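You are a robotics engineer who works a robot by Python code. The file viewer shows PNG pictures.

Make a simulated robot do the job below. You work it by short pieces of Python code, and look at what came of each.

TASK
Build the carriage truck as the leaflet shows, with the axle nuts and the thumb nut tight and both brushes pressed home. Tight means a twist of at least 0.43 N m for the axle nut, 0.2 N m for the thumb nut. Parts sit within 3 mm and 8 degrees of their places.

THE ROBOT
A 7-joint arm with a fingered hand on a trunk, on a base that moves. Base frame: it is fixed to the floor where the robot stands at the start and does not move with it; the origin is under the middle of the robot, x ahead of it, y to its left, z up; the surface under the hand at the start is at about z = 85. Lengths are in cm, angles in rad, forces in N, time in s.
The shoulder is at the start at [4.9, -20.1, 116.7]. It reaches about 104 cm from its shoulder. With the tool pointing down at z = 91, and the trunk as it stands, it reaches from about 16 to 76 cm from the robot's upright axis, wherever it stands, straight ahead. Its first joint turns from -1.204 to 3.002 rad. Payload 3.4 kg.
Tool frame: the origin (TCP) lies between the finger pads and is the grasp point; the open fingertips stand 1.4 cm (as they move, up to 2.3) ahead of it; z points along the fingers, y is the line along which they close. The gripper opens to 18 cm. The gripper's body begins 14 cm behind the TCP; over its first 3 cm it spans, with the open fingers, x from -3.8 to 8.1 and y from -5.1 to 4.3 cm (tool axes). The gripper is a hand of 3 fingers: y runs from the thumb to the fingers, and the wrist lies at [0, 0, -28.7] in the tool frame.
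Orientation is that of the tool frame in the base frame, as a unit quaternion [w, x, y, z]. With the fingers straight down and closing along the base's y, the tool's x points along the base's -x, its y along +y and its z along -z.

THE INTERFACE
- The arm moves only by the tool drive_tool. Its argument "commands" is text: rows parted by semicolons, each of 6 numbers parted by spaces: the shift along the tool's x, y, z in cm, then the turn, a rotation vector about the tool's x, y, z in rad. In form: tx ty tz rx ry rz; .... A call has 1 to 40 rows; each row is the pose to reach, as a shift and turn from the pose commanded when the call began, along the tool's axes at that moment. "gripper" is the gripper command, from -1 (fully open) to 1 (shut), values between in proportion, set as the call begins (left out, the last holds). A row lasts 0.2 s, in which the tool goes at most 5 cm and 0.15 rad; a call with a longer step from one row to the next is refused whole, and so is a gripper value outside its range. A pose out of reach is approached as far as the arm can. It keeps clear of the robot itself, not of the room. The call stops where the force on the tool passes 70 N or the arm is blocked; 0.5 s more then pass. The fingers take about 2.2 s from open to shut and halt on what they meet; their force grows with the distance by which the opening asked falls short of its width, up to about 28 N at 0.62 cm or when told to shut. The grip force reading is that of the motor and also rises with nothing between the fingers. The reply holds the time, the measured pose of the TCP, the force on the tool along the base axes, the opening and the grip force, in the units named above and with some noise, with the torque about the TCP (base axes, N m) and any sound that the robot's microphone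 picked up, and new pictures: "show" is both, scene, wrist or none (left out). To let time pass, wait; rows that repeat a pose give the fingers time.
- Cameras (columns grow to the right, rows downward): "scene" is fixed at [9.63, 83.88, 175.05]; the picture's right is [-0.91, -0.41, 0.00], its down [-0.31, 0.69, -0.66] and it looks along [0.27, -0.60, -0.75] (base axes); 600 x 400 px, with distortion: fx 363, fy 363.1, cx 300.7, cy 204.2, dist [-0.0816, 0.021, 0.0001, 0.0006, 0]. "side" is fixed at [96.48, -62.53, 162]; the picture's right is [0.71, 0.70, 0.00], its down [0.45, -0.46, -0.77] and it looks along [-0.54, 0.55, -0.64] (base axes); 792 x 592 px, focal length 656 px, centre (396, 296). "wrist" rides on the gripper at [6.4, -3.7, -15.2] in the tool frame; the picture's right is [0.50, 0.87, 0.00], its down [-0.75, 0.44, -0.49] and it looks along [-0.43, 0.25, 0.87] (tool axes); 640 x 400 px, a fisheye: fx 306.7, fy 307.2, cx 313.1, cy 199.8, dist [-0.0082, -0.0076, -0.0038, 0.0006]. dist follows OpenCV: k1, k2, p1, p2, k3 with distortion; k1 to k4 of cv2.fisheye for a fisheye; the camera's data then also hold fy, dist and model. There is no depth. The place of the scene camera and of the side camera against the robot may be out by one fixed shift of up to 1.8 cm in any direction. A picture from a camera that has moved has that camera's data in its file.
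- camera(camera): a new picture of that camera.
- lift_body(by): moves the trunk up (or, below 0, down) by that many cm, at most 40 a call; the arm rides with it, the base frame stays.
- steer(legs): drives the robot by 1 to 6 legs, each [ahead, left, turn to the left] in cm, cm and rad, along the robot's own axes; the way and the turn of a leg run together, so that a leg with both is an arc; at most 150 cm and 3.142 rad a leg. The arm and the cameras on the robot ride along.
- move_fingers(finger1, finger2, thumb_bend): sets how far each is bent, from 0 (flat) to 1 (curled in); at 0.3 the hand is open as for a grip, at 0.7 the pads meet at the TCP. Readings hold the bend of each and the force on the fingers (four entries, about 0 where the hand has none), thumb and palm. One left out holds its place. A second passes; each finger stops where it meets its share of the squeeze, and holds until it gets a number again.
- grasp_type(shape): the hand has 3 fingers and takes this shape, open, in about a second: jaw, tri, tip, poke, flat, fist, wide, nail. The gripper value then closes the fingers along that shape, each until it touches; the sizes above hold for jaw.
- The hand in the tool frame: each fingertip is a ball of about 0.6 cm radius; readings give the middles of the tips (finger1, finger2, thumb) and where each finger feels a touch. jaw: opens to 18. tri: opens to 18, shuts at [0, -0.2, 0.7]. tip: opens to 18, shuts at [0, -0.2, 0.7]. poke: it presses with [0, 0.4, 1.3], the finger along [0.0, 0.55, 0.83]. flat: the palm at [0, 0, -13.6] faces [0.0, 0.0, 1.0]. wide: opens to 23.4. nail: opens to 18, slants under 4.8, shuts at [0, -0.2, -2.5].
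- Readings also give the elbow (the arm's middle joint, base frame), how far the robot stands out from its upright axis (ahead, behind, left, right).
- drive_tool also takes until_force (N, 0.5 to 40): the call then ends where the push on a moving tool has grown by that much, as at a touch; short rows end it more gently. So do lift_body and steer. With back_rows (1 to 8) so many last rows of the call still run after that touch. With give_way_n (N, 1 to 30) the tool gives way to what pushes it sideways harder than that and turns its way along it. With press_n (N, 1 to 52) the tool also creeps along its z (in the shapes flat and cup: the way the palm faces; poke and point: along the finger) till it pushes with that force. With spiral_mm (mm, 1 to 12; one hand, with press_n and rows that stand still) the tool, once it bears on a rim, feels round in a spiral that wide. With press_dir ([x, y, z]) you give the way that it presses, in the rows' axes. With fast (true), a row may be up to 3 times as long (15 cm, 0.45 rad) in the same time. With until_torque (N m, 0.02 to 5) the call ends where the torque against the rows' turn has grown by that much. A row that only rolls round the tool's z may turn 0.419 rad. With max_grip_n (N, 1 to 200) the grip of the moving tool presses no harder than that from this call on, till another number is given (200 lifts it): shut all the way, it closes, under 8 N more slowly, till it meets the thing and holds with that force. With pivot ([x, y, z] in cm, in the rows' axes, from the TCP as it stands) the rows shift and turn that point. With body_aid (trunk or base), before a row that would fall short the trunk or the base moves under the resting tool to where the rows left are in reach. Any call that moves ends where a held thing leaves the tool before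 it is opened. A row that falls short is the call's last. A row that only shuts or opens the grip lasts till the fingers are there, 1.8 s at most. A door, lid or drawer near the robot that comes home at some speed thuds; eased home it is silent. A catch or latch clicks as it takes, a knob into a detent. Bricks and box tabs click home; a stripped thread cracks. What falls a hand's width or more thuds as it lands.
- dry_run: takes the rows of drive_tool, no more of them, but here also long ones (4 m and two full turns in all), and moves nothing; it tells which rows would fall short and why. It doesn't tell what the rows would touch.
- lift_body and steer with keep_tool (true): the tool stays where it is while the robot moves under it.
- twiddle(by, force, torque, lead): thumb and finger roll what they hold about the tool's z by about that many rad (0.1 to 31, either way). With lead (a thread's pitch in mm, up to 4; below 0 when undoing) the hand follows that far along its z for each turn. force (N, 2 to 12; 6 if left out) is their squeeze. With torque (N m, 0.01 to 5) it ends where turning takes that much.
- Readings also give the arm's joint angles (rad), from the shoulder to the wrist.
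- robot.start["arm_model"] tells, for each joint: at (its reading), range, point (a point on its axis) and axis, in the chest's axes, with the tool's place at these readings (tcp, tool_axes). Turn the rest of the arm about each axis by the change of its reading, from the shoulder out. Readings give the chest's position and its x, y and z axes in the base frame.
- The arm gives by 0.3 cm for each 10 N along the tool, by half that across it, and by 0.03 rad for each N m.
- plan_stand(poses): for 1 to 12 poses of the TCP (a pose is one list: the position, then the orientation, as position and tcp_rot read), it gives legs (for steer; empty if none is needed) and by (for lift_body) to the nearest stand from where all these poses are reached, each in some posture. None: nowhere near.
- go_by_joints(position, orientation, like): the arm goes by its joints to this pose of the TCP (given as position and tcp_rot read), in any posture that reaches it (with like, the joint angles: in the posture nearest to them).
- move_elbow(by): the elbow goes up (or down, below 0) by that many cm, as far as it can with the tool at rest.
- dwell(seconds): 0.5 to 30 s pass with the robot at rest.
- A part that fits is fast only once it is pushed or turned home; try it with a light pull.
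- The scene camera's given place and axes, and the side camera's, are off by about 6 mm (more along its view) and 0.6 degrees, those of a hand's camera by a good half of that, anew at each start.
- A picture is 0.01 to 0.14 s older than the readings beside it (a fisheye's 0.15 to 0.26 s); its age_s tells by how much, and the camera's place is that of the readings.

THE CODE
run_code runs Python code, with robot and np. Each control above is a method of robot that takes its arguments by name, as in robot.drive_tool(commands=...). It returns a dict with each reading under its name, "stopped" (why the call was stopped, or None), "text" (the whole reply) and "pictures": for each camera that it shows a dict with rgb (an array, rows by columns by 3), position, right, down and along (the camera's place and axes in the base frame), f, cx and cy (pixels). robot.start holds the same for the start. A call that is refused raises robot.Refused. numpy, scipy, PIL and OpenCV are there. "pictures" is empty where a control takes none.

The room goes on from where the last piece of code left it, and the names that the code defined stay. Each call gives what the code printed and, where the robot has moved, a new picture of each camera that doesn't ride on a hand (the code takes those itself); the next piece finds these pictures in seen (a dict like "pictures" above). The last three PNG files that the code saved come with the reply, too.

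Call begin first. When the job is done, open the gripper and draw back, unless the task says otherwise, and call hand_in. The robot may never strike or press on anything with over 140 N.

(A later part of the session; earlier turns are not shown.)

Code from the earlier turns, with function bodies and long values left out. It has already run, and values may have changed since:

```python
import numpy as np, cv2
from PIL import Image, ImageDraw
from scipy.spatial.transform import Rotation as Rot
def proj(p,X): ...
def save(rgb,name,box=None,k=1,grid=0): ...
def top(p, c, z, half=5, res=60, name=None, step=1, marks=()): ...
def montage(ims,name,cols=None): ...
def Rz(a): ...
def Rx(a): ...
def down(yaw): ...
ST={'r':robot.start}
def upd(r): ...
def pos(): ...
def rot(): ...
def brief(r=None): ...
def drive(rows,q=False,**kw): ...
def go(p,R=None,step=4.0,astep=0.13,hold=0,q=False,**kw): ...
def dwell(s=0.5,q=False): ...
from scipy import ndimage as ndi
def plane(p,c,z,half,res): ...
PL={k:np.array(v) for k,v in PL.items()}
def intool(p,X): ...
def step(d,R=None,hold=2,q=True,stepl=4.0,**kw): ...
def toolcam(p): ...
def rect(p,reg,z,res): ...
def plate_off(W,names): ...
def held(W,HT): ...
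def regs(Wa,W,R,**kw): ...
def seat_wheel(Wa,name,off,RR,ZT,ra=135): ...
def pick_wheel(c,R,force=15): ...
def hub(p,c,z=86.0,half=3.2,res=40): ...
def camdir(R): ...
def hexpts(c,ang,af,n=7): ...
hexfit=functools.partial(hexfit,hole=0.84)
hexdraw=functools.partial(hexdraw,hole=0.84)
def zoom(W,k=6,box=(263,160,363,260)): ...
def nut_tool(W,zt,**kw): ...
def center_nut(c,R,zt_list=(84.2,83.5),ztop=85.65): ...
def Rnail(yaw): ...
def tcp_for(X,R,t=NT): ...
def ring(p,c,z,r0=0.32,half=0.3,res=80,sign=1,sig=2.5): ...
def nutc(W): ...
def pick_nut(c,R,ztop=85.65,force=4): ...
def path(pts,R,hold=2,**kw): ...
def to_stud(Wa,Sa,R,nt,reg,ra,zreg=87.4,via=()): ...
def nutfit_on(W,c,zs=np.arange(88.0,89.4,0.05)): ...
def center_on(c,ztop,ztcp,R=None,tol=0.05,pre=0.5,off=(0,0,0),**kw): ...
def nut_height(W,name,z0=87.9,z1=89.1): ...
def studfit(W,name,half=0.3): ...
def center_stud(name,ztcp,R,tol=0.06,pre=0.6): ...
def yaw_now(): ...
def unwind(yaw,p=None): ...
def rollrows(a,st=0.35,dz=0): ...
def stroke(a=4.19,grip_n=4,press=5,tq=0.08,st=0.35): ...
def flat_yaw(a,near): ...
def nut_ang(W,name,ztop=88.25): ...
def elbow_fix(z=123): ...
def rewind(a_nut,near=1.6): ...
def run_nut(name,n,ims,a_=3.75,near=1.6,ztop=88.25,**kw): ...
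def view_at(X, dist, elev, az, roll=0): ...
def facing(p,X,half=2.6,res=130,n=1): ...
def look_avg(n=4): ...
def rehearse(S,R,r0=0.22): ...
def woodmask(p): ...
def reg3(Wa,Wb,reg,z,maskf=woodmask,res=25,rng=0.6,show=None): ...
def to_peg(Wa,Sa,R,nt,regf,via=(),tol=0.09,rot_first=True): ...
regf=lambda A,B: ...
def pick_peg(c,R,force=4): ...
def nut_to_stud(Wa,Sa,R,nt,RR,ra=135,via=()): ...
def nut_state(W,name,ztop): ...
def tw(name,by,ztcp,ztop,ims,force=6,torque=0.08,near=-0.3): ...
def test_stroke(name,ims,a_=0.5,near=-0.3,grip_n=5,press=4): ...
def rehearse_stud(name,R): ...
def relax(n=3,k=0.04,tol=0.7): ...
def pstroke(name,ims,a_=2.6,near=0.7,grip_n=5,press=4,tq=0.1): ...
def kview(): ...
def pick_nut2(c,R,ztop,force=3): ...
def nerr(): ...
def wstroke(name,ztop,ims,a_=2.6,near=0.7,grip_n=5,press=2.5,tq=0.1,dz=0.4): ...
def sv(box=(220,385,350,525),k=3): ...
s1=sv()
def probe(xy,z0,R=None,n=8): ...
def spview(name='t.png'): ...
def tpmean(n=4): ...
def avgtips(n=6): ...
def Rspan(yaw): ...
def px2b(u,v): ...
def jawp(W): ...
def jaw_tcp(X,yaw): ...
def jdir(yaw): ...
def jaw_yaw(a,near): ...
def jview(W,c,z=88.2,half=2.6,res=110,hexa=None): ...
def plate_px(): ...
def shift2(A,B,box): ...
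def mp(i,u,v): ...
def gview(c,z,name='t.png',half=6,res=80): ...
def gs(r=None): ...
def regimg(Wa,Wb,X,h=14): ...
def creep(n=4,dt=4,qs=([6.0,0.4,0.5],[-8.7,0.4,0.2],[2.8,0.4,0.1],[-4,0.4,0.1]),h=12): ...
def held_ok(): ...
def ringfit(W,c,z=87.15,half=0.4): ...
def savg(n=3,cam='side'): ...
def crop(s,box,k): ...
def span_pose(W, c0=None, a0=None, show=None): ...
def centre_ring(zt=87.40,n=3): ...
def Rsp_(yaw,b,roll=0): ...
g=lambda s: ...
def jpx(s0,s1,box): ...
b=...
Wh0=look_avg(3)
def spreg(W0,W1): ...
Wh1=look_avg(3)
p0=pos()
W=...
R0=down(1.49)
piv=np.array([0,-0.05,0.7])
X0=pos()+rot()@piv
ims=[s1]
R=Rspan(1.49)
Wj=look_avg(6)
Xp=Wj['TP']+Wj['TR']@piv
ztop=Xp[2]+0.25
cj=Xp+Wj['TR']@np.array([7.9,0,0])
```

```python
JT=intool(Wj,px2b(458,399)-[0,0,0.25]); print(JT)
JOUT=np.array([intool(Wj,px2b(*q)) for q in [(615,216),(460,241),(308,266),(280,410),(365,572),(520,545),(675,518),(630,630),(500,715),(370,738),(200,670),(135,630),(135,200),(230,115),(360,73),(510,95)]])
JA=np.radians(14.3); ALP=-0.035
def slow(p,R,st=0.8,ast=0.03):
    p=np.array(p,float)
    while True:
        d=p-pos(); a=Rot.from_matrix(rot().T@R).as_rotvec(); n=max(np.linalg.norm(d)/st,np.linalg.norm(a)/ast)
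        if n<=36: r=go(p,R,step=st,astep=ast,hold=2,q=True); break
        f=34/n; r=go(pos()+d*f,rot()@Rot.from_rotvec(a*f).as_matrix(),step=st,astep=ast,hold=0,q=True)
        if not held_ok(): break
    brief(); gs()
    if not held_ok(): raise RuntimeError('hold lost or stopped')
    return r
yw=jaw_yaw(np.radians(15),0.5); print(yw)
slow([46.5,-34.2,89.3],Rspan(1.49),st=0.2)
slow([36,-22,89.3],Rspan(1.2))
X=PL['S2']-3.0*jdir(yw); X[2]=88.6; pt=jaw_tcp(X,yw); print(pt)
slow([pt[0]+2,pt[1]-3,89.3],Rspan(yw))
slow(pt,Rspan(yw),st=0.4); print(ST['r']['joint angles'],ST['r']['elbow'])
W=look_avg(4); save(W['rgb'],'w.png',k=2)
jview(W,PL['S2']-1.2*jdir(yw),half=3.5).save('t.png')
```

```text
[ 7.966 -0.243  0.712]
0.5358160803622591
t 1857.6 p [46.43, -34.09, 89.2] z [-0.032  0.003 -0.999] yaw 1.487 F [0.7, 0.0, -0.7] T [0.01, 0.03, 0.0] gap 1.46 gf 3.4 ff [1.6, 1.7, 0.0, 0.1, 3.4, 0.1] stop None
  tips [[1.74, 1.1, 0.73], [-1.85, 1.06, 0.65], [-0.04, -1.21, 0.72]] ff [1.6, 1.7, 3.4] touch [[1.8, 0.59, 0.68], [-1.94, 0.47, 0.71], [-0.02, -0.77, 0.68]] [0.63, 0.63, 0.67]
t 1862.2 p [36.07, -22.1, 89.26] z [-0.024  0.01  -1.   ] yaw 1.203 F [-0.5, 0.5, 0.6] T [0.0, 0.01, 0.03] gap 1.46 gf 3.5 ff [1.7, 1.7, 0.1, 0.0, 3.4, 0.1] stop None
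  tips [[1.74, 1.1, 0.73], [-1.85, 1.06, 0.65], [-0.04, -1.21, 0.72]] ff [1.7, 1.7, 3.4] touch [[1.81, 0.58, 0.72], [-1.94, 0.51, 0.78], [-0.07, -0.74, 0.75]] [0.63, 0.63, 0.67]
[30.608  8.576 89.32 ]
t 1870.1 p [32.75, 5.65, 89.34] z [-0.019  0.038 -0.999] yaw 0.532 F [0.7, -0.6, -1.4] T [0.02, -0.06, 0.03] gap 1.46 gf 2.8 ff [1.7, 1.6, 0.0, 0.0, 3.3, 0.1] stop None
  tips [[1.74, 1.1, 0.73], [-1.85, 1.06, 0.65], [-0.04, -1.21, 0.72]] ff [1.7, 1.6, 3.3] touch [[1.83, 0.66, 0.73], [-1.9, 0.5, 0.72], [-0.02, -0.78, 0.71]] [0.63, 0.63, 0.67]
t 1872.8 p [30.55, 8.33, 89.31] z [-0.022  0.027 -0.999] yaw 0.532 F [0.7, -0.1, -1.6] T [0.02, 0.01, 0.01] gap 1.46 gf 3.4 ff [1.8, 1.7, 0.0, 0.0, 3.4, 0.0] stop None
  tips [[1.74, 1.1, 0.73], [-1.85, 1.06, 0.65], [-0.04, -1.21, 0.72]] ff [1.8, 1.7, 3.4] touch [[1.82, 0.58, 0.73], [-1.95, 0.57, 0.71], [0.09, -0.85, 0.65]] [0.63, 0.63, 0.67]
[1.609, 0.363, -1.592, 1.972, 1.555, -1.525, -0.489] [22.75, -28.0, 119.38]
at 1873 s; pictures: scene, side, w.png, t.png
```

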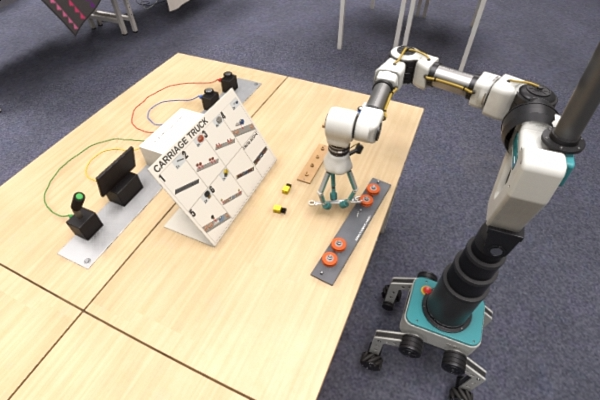

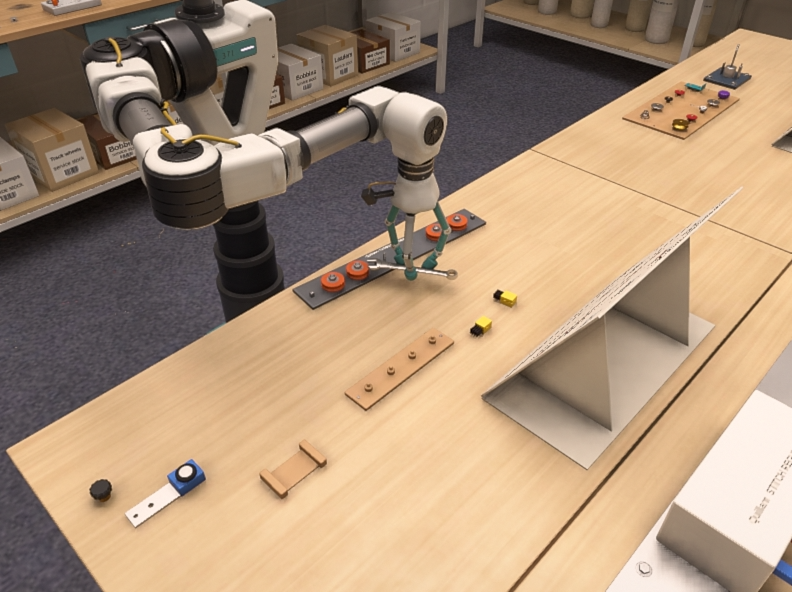

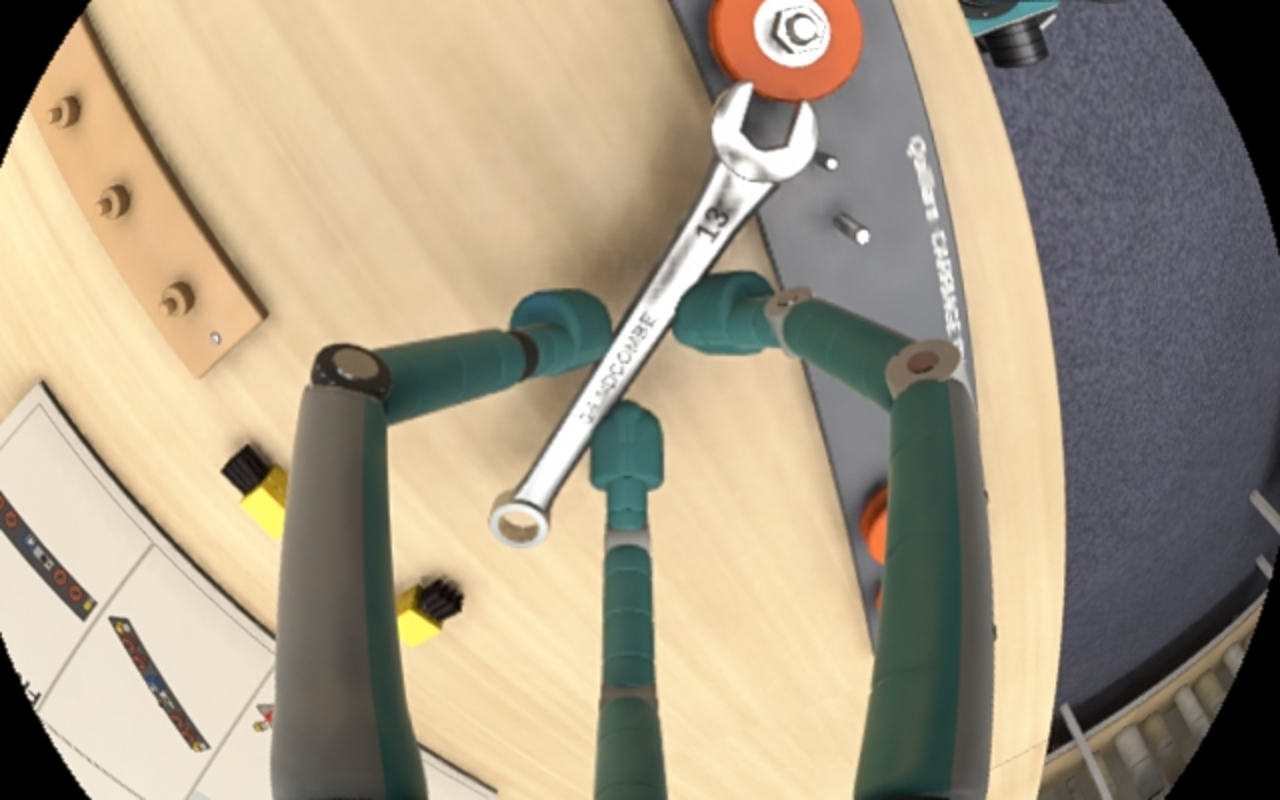

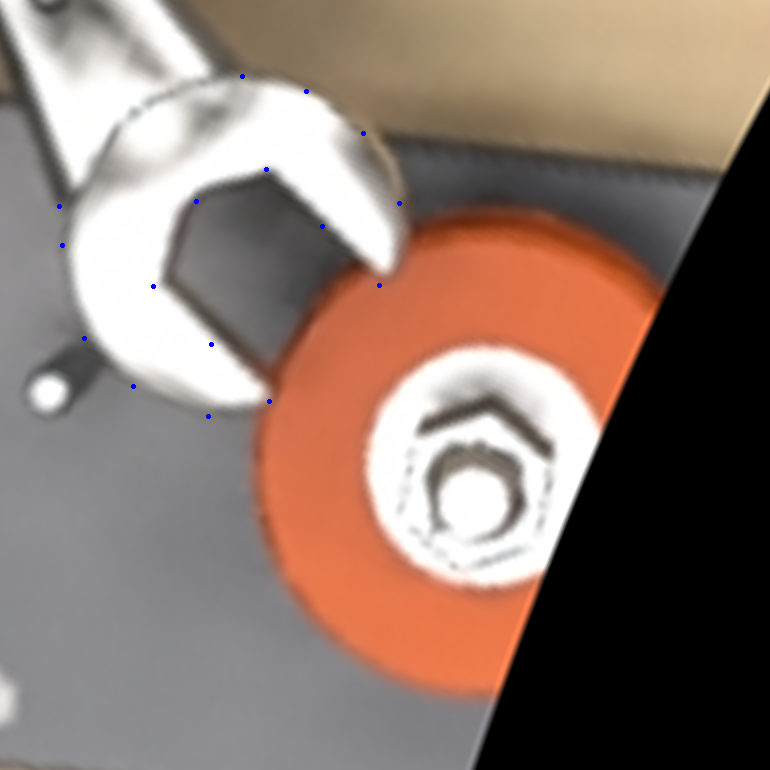

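```python
ims=[]
for w in (Wj,W):
    T=toolcam(w)
    ims.append(top(T,[-0.4,0],-0.48,half=9.5,res=80).crop((0,0,1520,1520)).rotate(90).crop((0,560,1520,960)))
montage(ims,'m.png',1)
ims=[]
for box in ((340,35,420,115),(290,140,340,215),(235,235,285,285)):
    for w in (Wj,W): ims.append(Image.fromarray(w['rgb']).crop(box).resize((400,400*(box[3]-box[1])//(box[2]-box[0])),Image.BICUBIC).crop((0,0,400,600)))
montage(ims,'m2.png',6)
s=savg(); save(s['rgb'],'s.png',box=(340,245,470,295),k=10)
for n,q in (('jaw',JT),('ring',np.array([-7.25,0.05,0.25]))): print(n,(proj(s,W['TP']+W['TR']@q)[0]-[340,245]+0.5)*10)
print('S2',(proj(s,PL['S2'])[0]-[340,245]+0.5)*10,'T',(proj(s,PL['T'])[0]-[340,245]+0.5)*10, proj(s,PL['S2']+[0,0,1])[0]-proj(s,PL['S2'])[0])
```

```text
jaw [277.298 145.336]
ring [1083.344  239.25 ]
S2 [129.389 140.389] T [403.969  38.306] [-0.229 -4.322]
at 1873 s; pictures: m.png, s.png
```

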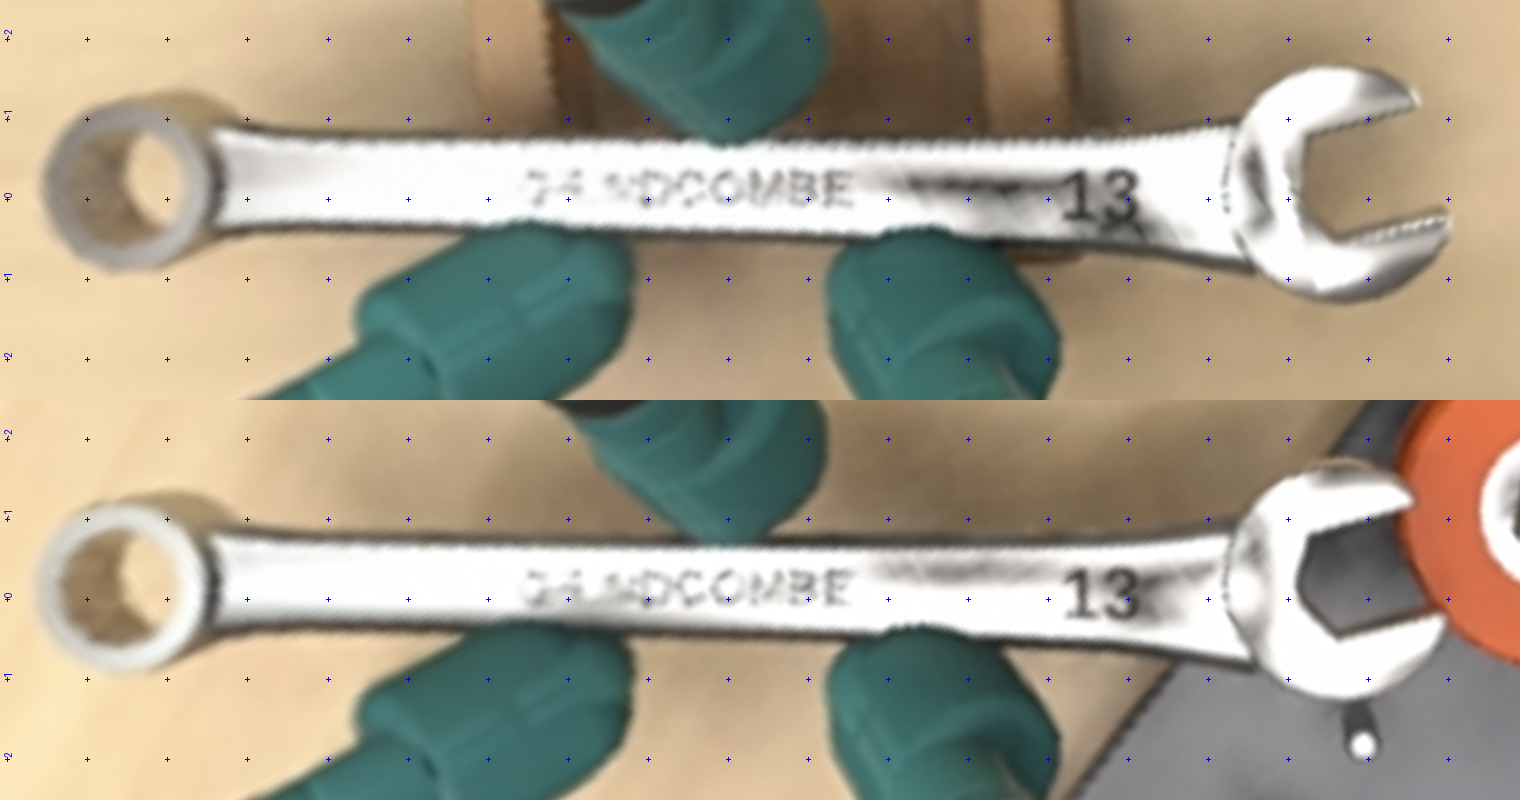

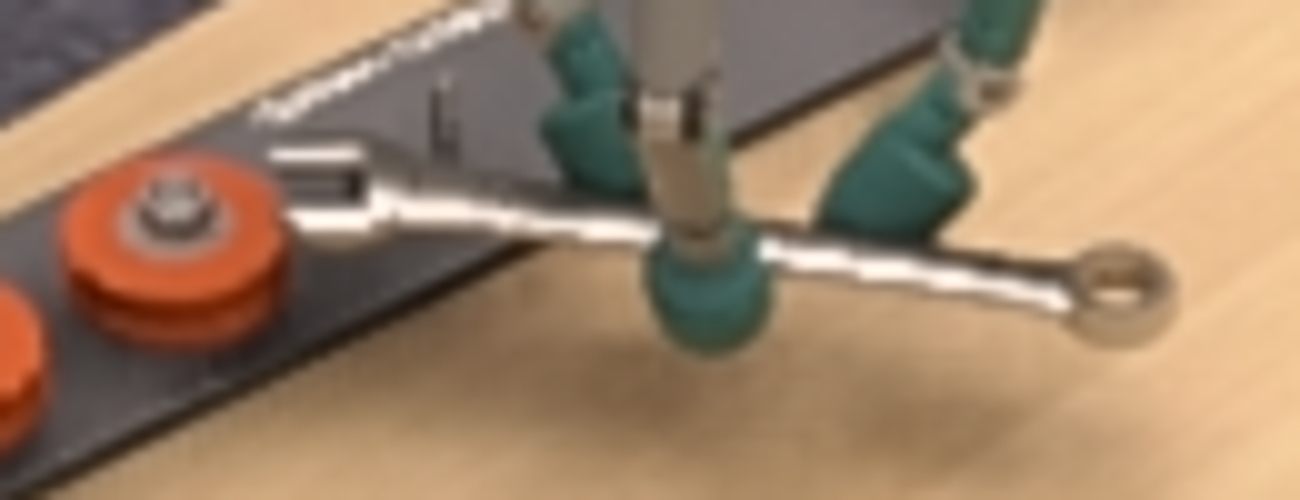

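```python
JT=JT+[-0.03,-0.01,0.1]; JOUT=JOUT+[-0.03,-0.01,0.1]
def hexang(W,c,z=88.0,res=60,sig=2.2,r0=0.5,r1=0.92,mask=None):
    H=1.3; a=np.log(plane(W,c,z,H,res).astype(np.float32).mean(2)+30)
    gx=-ndi.gaussian_filter(a,sig,order=(1,0)); gy=-ndi.gaussian_filter(a,sig,order=(0,1))
    n=a.shape[0]; X,Y=np.meshgrid(H-np.arange(n)/res,H-np.arange(n)/res,indexing='ij'); r=np.hypot(X,Y)
    valid=ndi.binary_erosion(a>np.log(35),iterations=8)
    m=(r>r0)&(r<r1)&valid
    th=np.arctan2(gy,gx); w=(gx**2+gy**2)*m
    rad=np.abs(np.cos(th-np.arctan2(Y,X)))>0.75
    z6=(w*rad*np.exp(6j*th)).sum()/(w*rad).sum()
    return np.degrees(np.angle(z6)/6)%60,abs(z6)
def nutview(name,n=3):
    W=look_avg(n); c,sc=studfit(W,name); X,a,s_=hexfit(W,c,88.28,half=0.15,wh=0.3,af=1.28,angs=np.radians(np.arange(0,60,1.0)))
    h=hexang(W,c); print(name,'stud',c[:2].round(2),round(sc,2),'hex',X[:2].round(2),round(np.degrees(a),1),round(s_,2),'grad',np.round(h,2),'jaw',jawp(W).round(2))
    return W,c,X,a,h[0]
ims=[]
for d,z in ((3.0,88.6),(2.6,89.2),(2.3,88.7),(2.0,88.5)):
    X=PL['S2']-d*jdir(yw); X[2]=z; go(jaw_tcp(X,yw),Rspan(yw),step=0.25,hold=2,q=True)
    W,c,Xn,a,h=nutview('S2'); ims.append(hexdraw(W,Xn,a,half=1.3,res=160))
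gs(); montage(ims,'m.png',4)
```

```text
S2 stud [21.75  2.28] 0.26 hex [21.7   2.13] 10.0 0.42 grad [16.34  0.42] jaw [23.81  4.25 88.47]
S2 stud [21.77  2.24] 0.25 hex [21.76  2.29] 16.0 0.34 grad [18.89  0.47] jaw [23.51  4.12 89.3 ]
S2 stud [21.79  2.23] 0.25 hex [21.92  2.23] 15.0 0.32 grad [19.17  0.51] jaw [23.33  3.9  88.87]
S2 stud [21.79  2.2 ] 0.26 hex [21.75  2.27] 16.0 0.34 grad [18.83  0.49] jaw [23.09  3.57 88.47]
  tips [[1.74, 1.1, 0.73], [-1.85, 1.06, 0.65], [-0.04, -1.21, 0.72]] ff [1.7, 1.6, 3.4] touch [[1.86, 0.6, 0.69], [-1.91, 0.59, 0.69], [-0.02, -0.8, 0.72]] [0.63, 0.63, 0.67]
at 1877 s; pictures: scene, side, m.png
```

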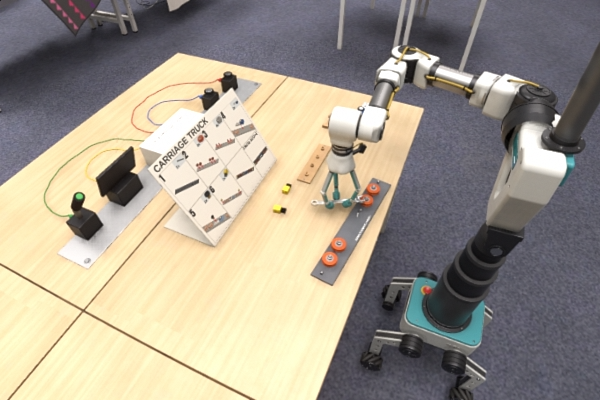

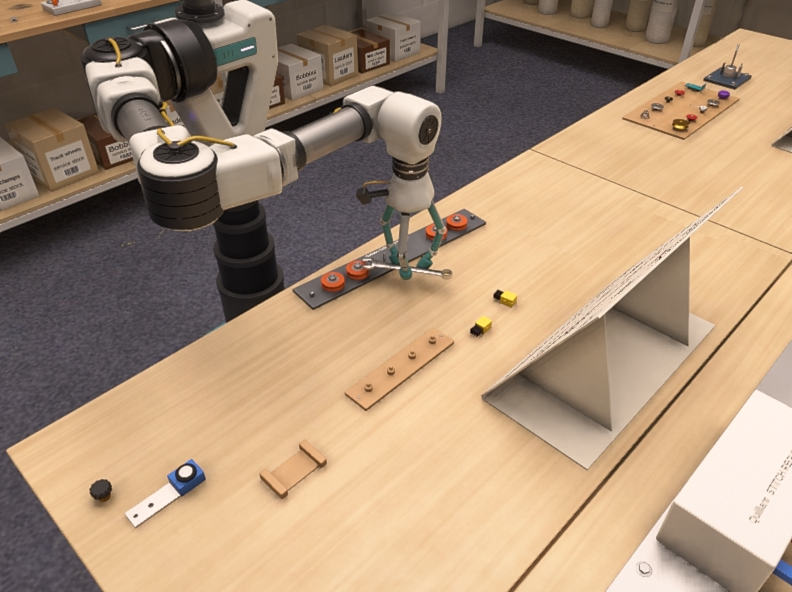

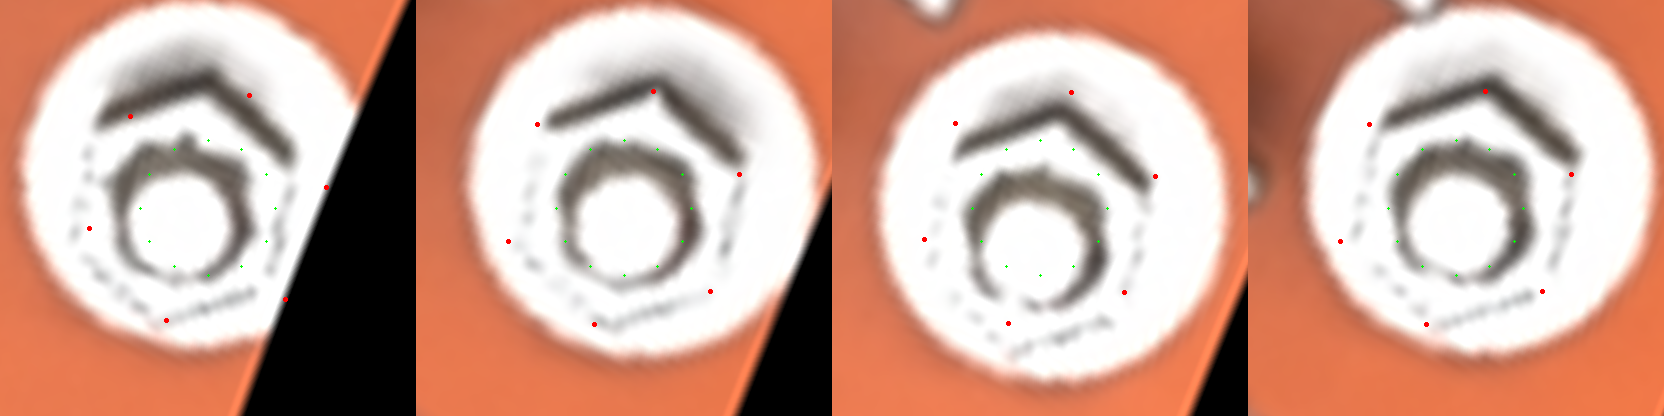

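```python
ZJ=87.88
def jerr(name,yw,n=2):
    W=look_avg(n); c,sc=studfit(W,name); J=jawp(W); d=jdir(yw); l=np.array([-d[1],d[0],0]); e=c-J
    return W,c,e@d,e@l,J[2],sc
def jalign(name,yw,dist,z,tol=0.06,n=4):
    d=jdir(yw); l=np.array([-d[1],d[0],0])
    for it in range(n):
        W,c,ea,el,jz,sc=jerr(name,yw); ey=(yw-yaw_now()); print('  along',round(ea,2),'lat',round(el,2),'z',round(jz,2),'yaw',round(np.degrees(ey),1),round(sc,2))
        if abs(ea-dist)<0.15 and abs(el)<tol and abs(jz-z)<0.07 and abs(ey)<0.008: break
        Jt=jawp(W)+d*(ea-dist)+l*el*0.85; Jt[2]=z
        R=Rspan(yw); step(Jt-R@JT-W['TP'],R,stepl=0.15,until_force=2.5)
        if not held_ok(): print('stopped',ST['r']['stopped']); break
    return W,c
def mforce(t=0.8):
    r=dwell(t,q=True); return np.array(r['mean force']),np.array(r['wrist_torque'])
yw=jaw_yaw(np.radians(19),0.5); print(yw)
W,c=jalign('S2',yw,2.0,88.2,tol=0.12,n=2)
W,c=jalign('S2',yw,1.8,ZJ)
ims=[jview(W,c-0.8*jdir(yw),half=2.4,res=100)]
F0,T0=mforce(2); print(F0,T0); gs()
for k in range(4):
    r=step(jdir(yw)*0.45,stepl=0.06,hold=1,until_force=2.2); F,T=mforce(0.6)
    W,c,ea,el,jz,sc=jerr('S2',yw); print(k,'along',round(ea,2),'lat',round(el,2),'z',round(jz,2),'F',(F-F0).round(2),r['stopped']); gs()
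    ims.append(jview(W,c-0.8*jdir(yw),half=2.4,res=100))
    if -(F-F0)@jdir(yw)>1.2 or ea<0.12: break
montage(ims,'m.png',3)
```

```text
0.6056292504420324
  along 1.89 lat -0.09 z 88.47 yaw 4.0 0.26
  along 2.05 lat -0.05 z 88.35 yaw -0.1 0.25
  along 2.01 lat 0.01 z 88.23 yaw 0.2 0.27
  along 1.75 lat -0.01 z 87.76 yaw 0.2 0.27
  along 1.8 lat -0.04 z 87.85 yaw -0.6 0.26
  along 1.79 lat -0.01 z 87.89 yaw 0.0 0.26
[-0.01  0.09 -0.85] [0.01 0.01 0.01]
  tips [[1.74, 1.1, 0.73], [-1.85, 1.06, 0.65], [-0.04, -1.21, 0.72]] ff [1.7, 1.7, 3.4] touch [[1.73, 0.61, 0.62], [-1.88, 0.56, 0.76], [0.13, -0.77, 0.71]] [0.63, 0.63, 0.67]
0 along 1.31 lat -0.05 z 87.84 F [0.5  0.38 0.08] None
  tips [[1.74, 1.1, 0.73], [-1.85, 1.06, 0.65], [-0.04, -1.21, 0.72]] ff [2.1, 1.4, 3.5] touch [[1.8, 0.52, 0.76], [-1.95, 0.47, 0.71], [-0.05, -0.81, 0.7]] [0.63, 0.63, 0.67]
1 along 0.81 lat -0.07 z 87.86 F [-0.18  0.04  0.32] None
  tips [[1.74, 1.1, 0.73], [-1.85, 1.06, 0.65], [-0.04, -1.21, 0.72]] ff [2.1, 1.5, 3.5] touch [[1.78, 0.62, 0.68], [-1.86, 0.55, 0.75], [-0.05, -0.8, 0.72]] [0.63, 0.63, 0.67]
2 along 0.41 lat -0.07 z 87.9 F [-0.27  0.23  0.24] None
  tips [[1.74, 1.1, 0.73], [-1.85, 1.06, 0.65], [-0.04, -1.21, 0.72]] ff [2.1, 1.4, 3.4] touch [[1.83, 0.59, 0.76], [-1.85, 0.53, 0.75], [0.0, -0.82, 0.77]] [0.63, 0.63, 0.67]
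3 along -0.03 lat 0.01 z 87.94 F [-0.02  0.06 -0.03] None
  tips [[1.74, 1.1, 0.73], [-1.85, 1.06, 0.65], [-0.04, -1.21, 0.72]] ff [1.9, 1.7, 3.6] touch [[1.73, 0.58, 0.71], [-1.95, 0.5, 0.78], [-0.01, -0.8, 0.68]] [0.63, 0.63, 0.67]
at 1895 s; pictures: scene, side, m.png
```

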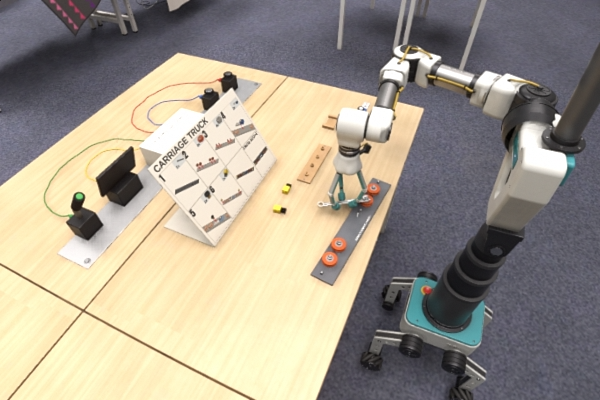

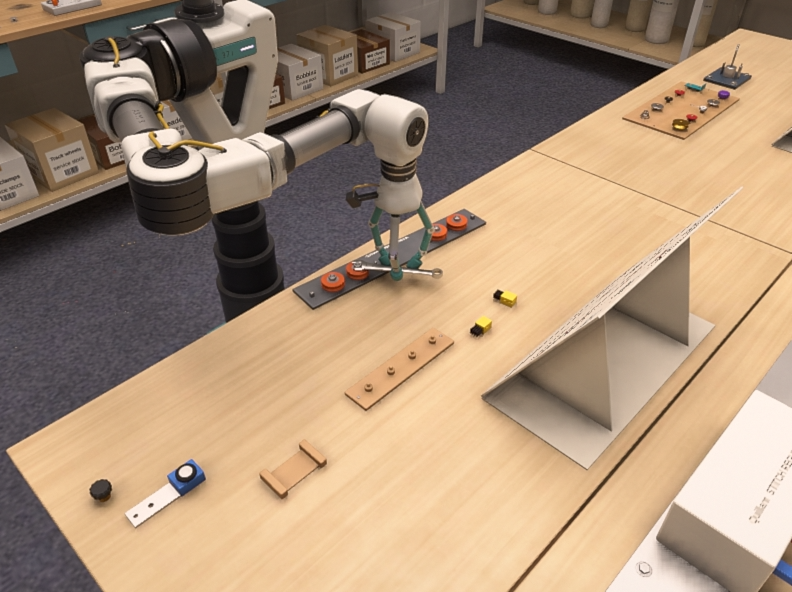

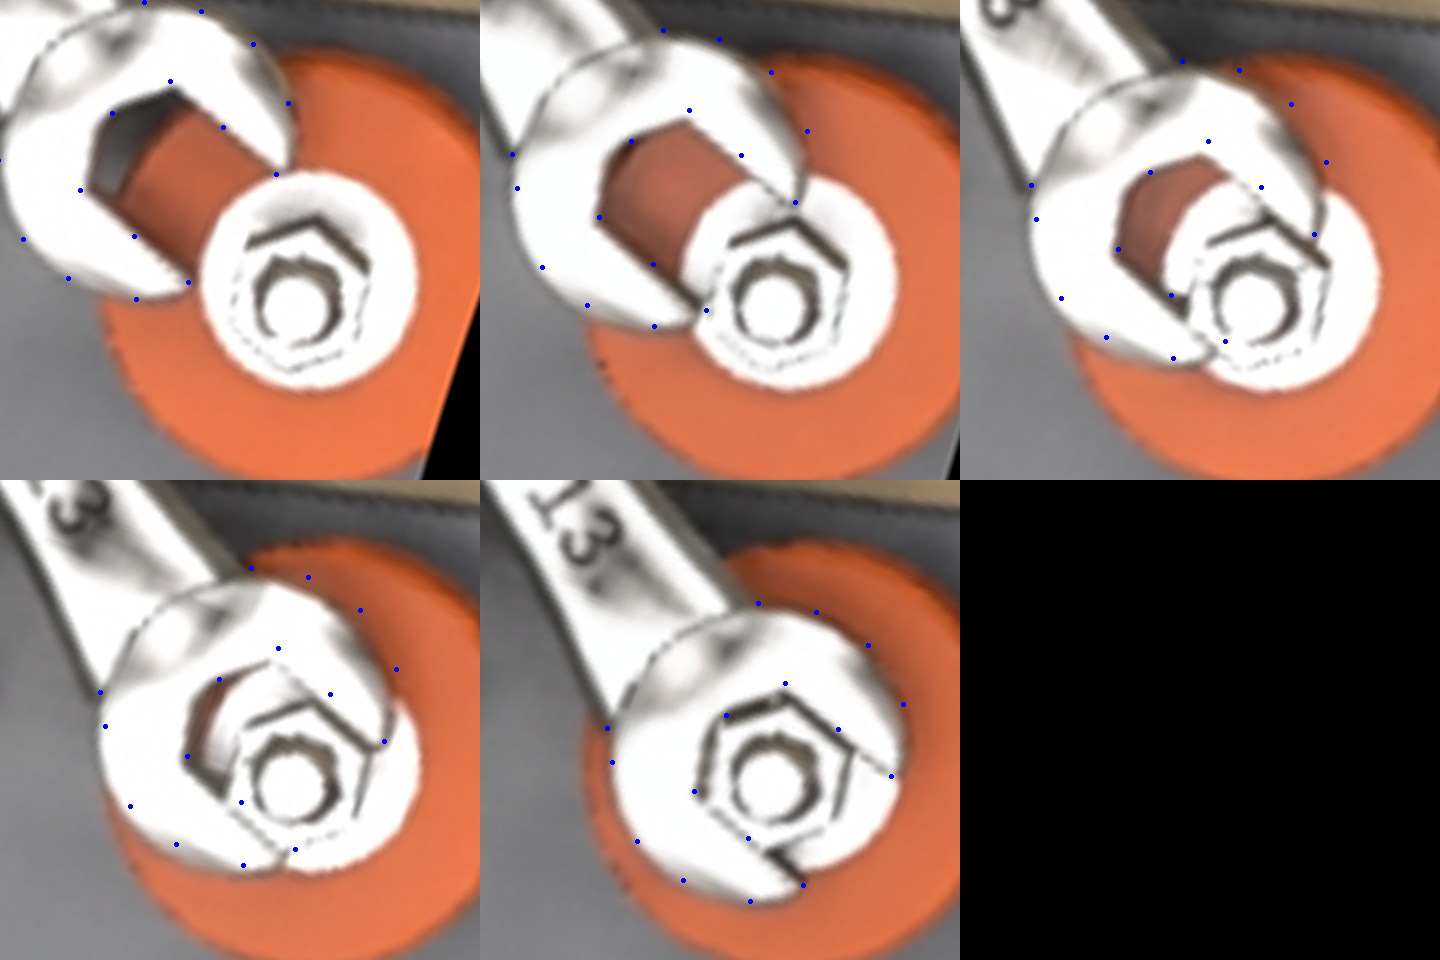

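```python
def swing(c,deg,hold=1,**kw):
    a=-np.radians(deg); p=pos(); d=Rz(a)@(p-c)-(p-c); d[2]=0
    R0=rot(); v=np.r_[R0.T@d,R0.T@np.array([0,0,a])]; n=max(1,int(np.ceil(abs(deg)/0.7)))
    return drive([v*(i+1)/n for i in range(n)]+[v]*hold,q=True,**kw)
def twist(c,F0,t=0.8,n=1):
    o=[]
    for i in range(n):
        r=dwell(t,q=True); F=np.array(r['mean force'])-F0; d=(pos()-c)/100
        o.append([r['wrist_torque'][2]+d[0]*F[1]-d[1]*F[0],r['wrist_torque'][2],*F])
    o=np.mean(o,0); return o[0],o[1],o[2:]
def tighten(c,F0,goal,maxdeg=30,ims=None,name=None):
    tot=0; tau=0
    while tot<maxdeg:
        dg=2.0 if tau<goal-0.25 else (1.0 if tau<goal-0.1 else 0.6)
        r=swing(c,dg); tot+=dg; st=r['stopped']; heard=r.get('heard')
        tau,tz,F=twist(c,F0); ff=ST['r']['finger forces']; tc=ST['r'].get('touch') or []
        print(round(tot,1),'yaw',round(np.degrees(yaw_now()),1),'tau',round(tau,3),'Tz',round(tz,2),'F',F.round(1),'ff',[ff[i] for i in (0,1,4)],[None if t is None else t[1:] for t in tc],st,heard)
        if tau>=goal or st or max(ff)<0.8: break
    return tau,tot
W,c,ea,el,jz,sc=jerr('S2',yw); cS=c.copy()
tau,tot=tighten(cS,F0,0.3,maxdeg=16)
W=look_avg(2); montage([jview(W,cS,half=2.4,res=100),zoom(W,3,(230,40,420,280))],'m.png')
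```

```text
2.0 yaw 32.6 tau -0.018 Tz -0.01 F [-0.2 -0.2  0.4] ff [1.8, 1.8, 3.4] [[0.65, 0.7], [0.58, 0.7], [-0.78, 0.7]] None None
4.0 yaw 30.4 tau 0.093 Tz 0.04 F [-1.   0.2  0.1] ff [1.8, 2.1, 3.0] [[0.57, 0.71], [0.61, 0.7], [-0.78, 0.7]] None None
5.0 yaw 29.3 tau 0.158 Tz 0.03 F [-0.6  1.5  0.4] ff [2.1, 2.1, 2.6] [[0.72, 0.68], [0.58, 0.72], [-0.72, 0.73]] None None
6.0 yaw 28.4 tau 0.199 Tz 0.06 F [-1.2  1.3  0.2] ff [1.9, 2.3, 2.4] [[0.64, 0.6], [0.55, 0.72], [-0.71, 0.68]] None None
7.0 yaw 27.4 tau 0.168 Tz -0.01 F [-0.5  2.3  0.8] ff [2.2, 2.3, 2.4] [[0.76, 0.7], [0.58, 0.72], [-0.76, 0.68]] None None
8.0 yaw 26.4 tau 0.152 Tz -0.01 F [-1.1  1.7  0.2] ff [2.0, 2.5, 2.3] [[0.64, 0.72], [0.63, 0.63], [-0.71, 0.7]] None None
9.0 yaw 25.3 tau 0.185 Tz 0.0 F [-2.1  1.5  0.2] ff [2.4, 2.6, 2.2] [[0.69, 0.7], [0.7, 0.74], [-0.77, 0.61]] None None
10.0 yaw 24.4 tau 0.23 Tz 0.03 F [-1.3  2.2  0.5] ff [2.3, 2.0, 1.3] [[0.74, 0.85], [0.69, 0.77], [-0.61, 0.79]] None None
10.6 yaw 24.0 tau 0.276 Tz 0.02 F [-0.8  3.2  0.1] ff [2.2, 2.2, 0.8] [[0.71, 0.91], [0.62, 0.88], [-0.76, 0.82]] None None
11.2 yaw 23.1 tau 0.218 Tz -0.01 F [-0.8  2.8  0.4] ff [1.9, 2.4, 1.0] [[0.56, 0.88], [0.73, 0.77], [-0.69, 0.77]] None None
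11.8 yaw 22.7 tau 0.306 Tz 0.05 F [-0.7  3.3  0.5] ff [1.9, 2.2, 0.8] [[0.62, 0.92], [0.77, 0.87], [-0.71, 0.79]] None None
at 1913 s; pictures: scene, side, m.png
```

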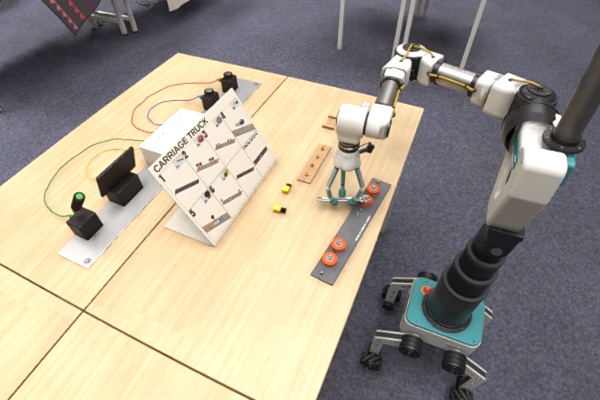

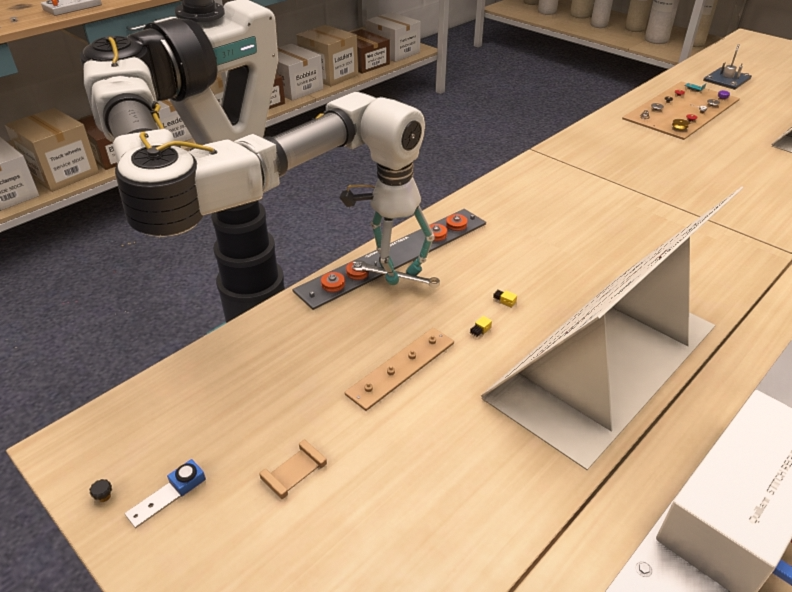

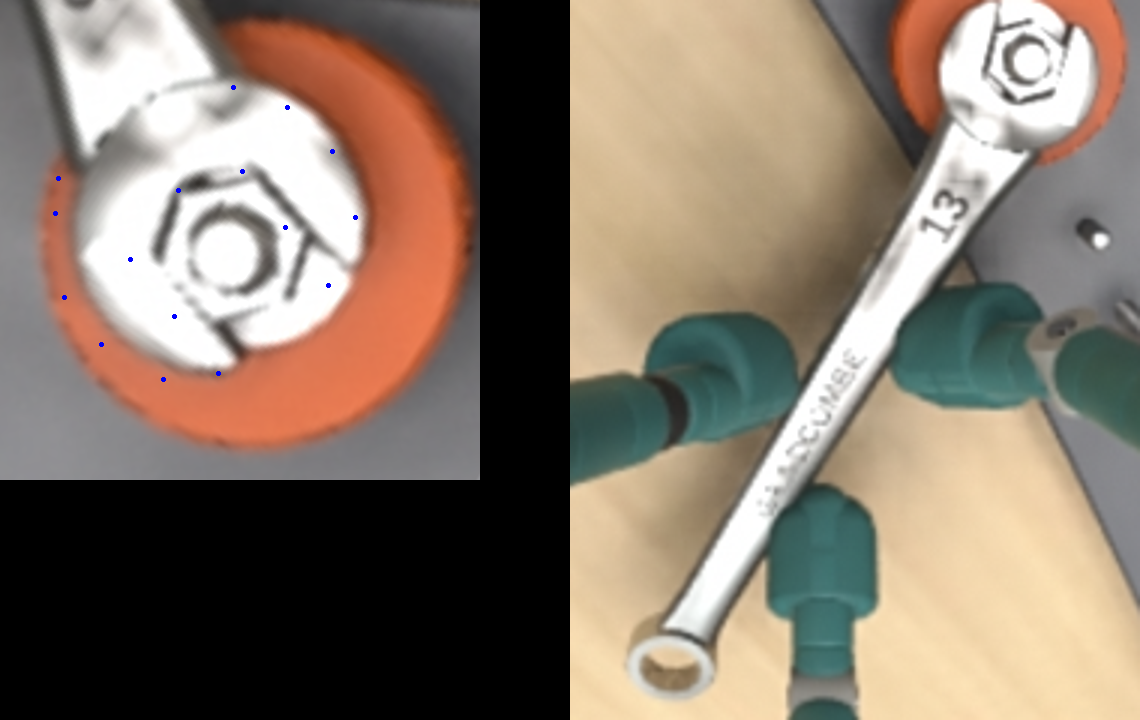

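```python
avgtips(6); W=look_avg(3); print(jawp(W),W['TP'],ST['r']['position'])
def spanim(w): return top(toolcam(w),[-0.4,0],-0.48,half=9.5,res=80).rotate(90).crop((0,560,1520,960))
montage([spanim(Wj),spanim(W)],'m.png',1)
s=savg(); save(s['rgb'],'s.png',box=(335,250,455,300),k=10)
```

```text
tips [[1.84, 1.1, 0.71], [-2.0, 1.07, 0.82], [0.0, -1.26, 0.78]] touch [[1.93, 0.62, 0.91], [-1.98, 0.72, 0.82], [-0.02, -0.68, 0.78]] [1.9 2.2 0.  0.  0.8 0. ]
[21.584  2.412 88.045] [28.814  5.693 88.854] [28.86, 5.71, 88.89]
at 1916 s; pictures: scene, side, m.png, s.png
```

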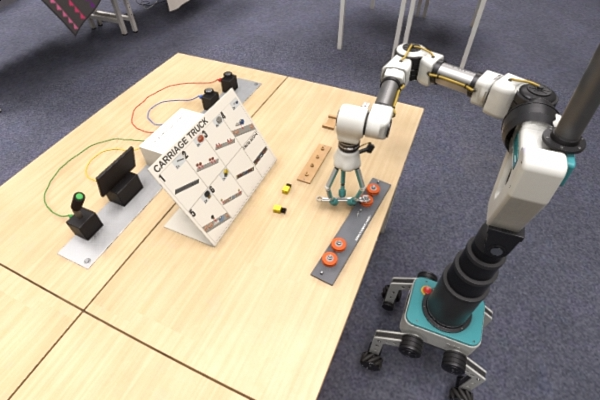

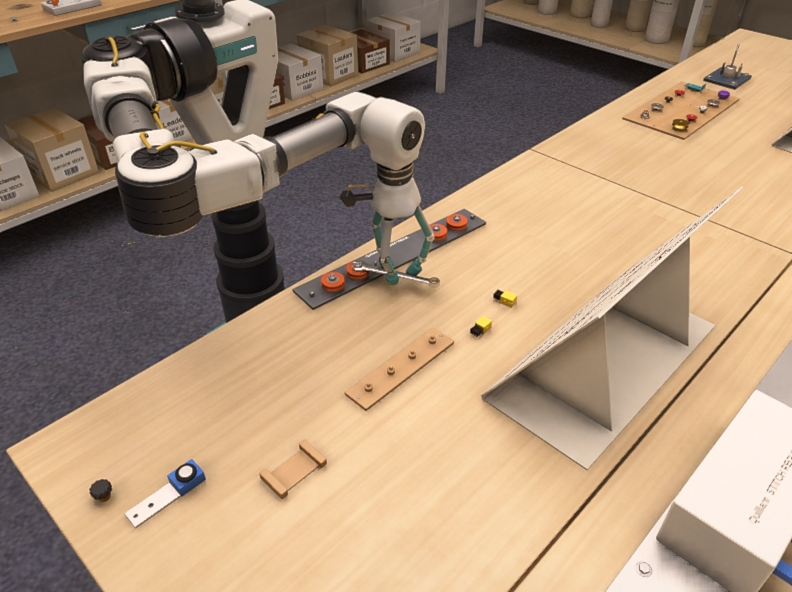

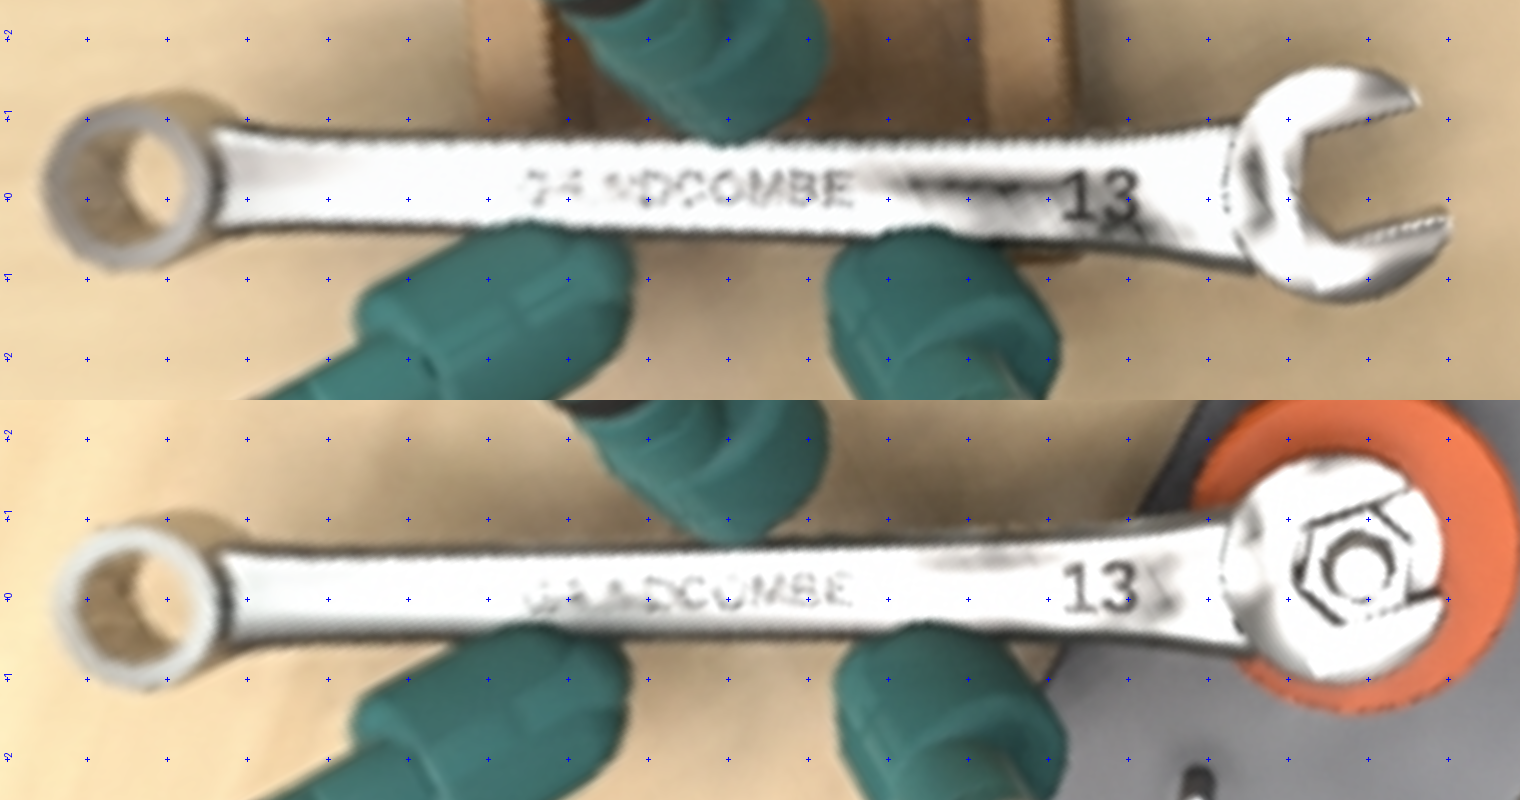

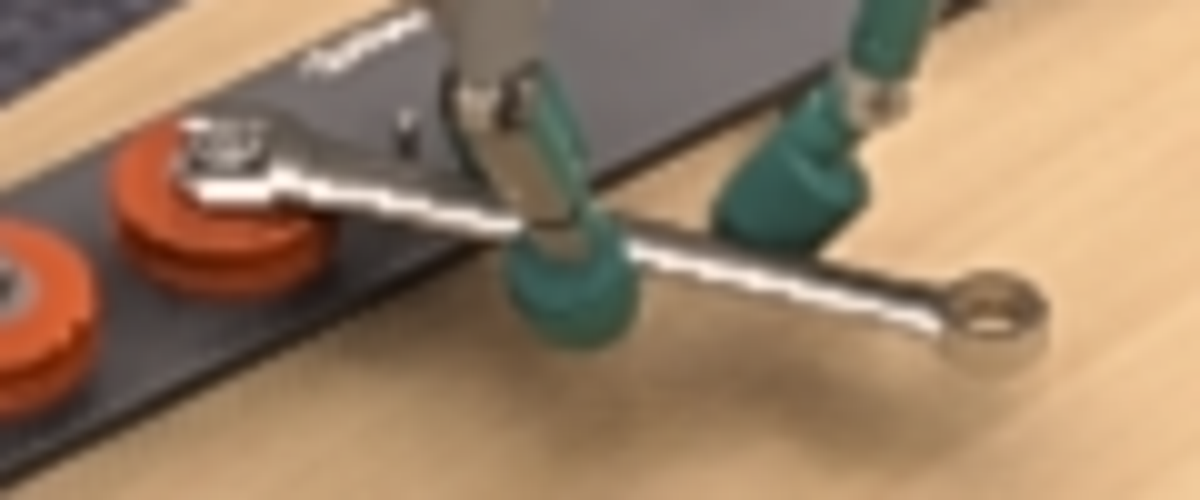

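```python
for i in range(2):
    step([0,0,-0.12],stepl=0.04,hold=1); avgtips(3); print(twist(cS,F0),tpmean(1))
W=look_avg(3); montage([spanim(Wj),spanim(W)],'m.png',1)
```

```text
tips [[1.84, 1.1, 0.71], [-2.0, 1.07, 0.82], [0.0, -1.26, 0.78]] touch [[1.89, 0.58, 0.79], [-2.01, 0.66, 0.8], [0.02, -0.72, 0.81]] [2.1 2.2 0.  0.1 0.8 0. ]
(np.float64(0.29365028604651167), np.float64(0.03), array([-1.44,  2.93,  0.49])) [28.993  5.718 88.64 ]
tips [[1.84, 1.1, 0.71], [-2.0, 1.07, 0.82], [0.0, -1.26, 0.78]] touch [[1.88, 0.62, 0.69], [-2.01, 0.72, 0.87], [0.02, -0.65, 0.8]] [2.2 2.1 0.  0.  0.9 0. ]
(np.float64(0.2443315104651163), np.float64(-0.04), array([-1.95,  3.07,  1.18])) [28.852  5.655 88.517]
at 1923 s; pictures: scene, side, m.png
```

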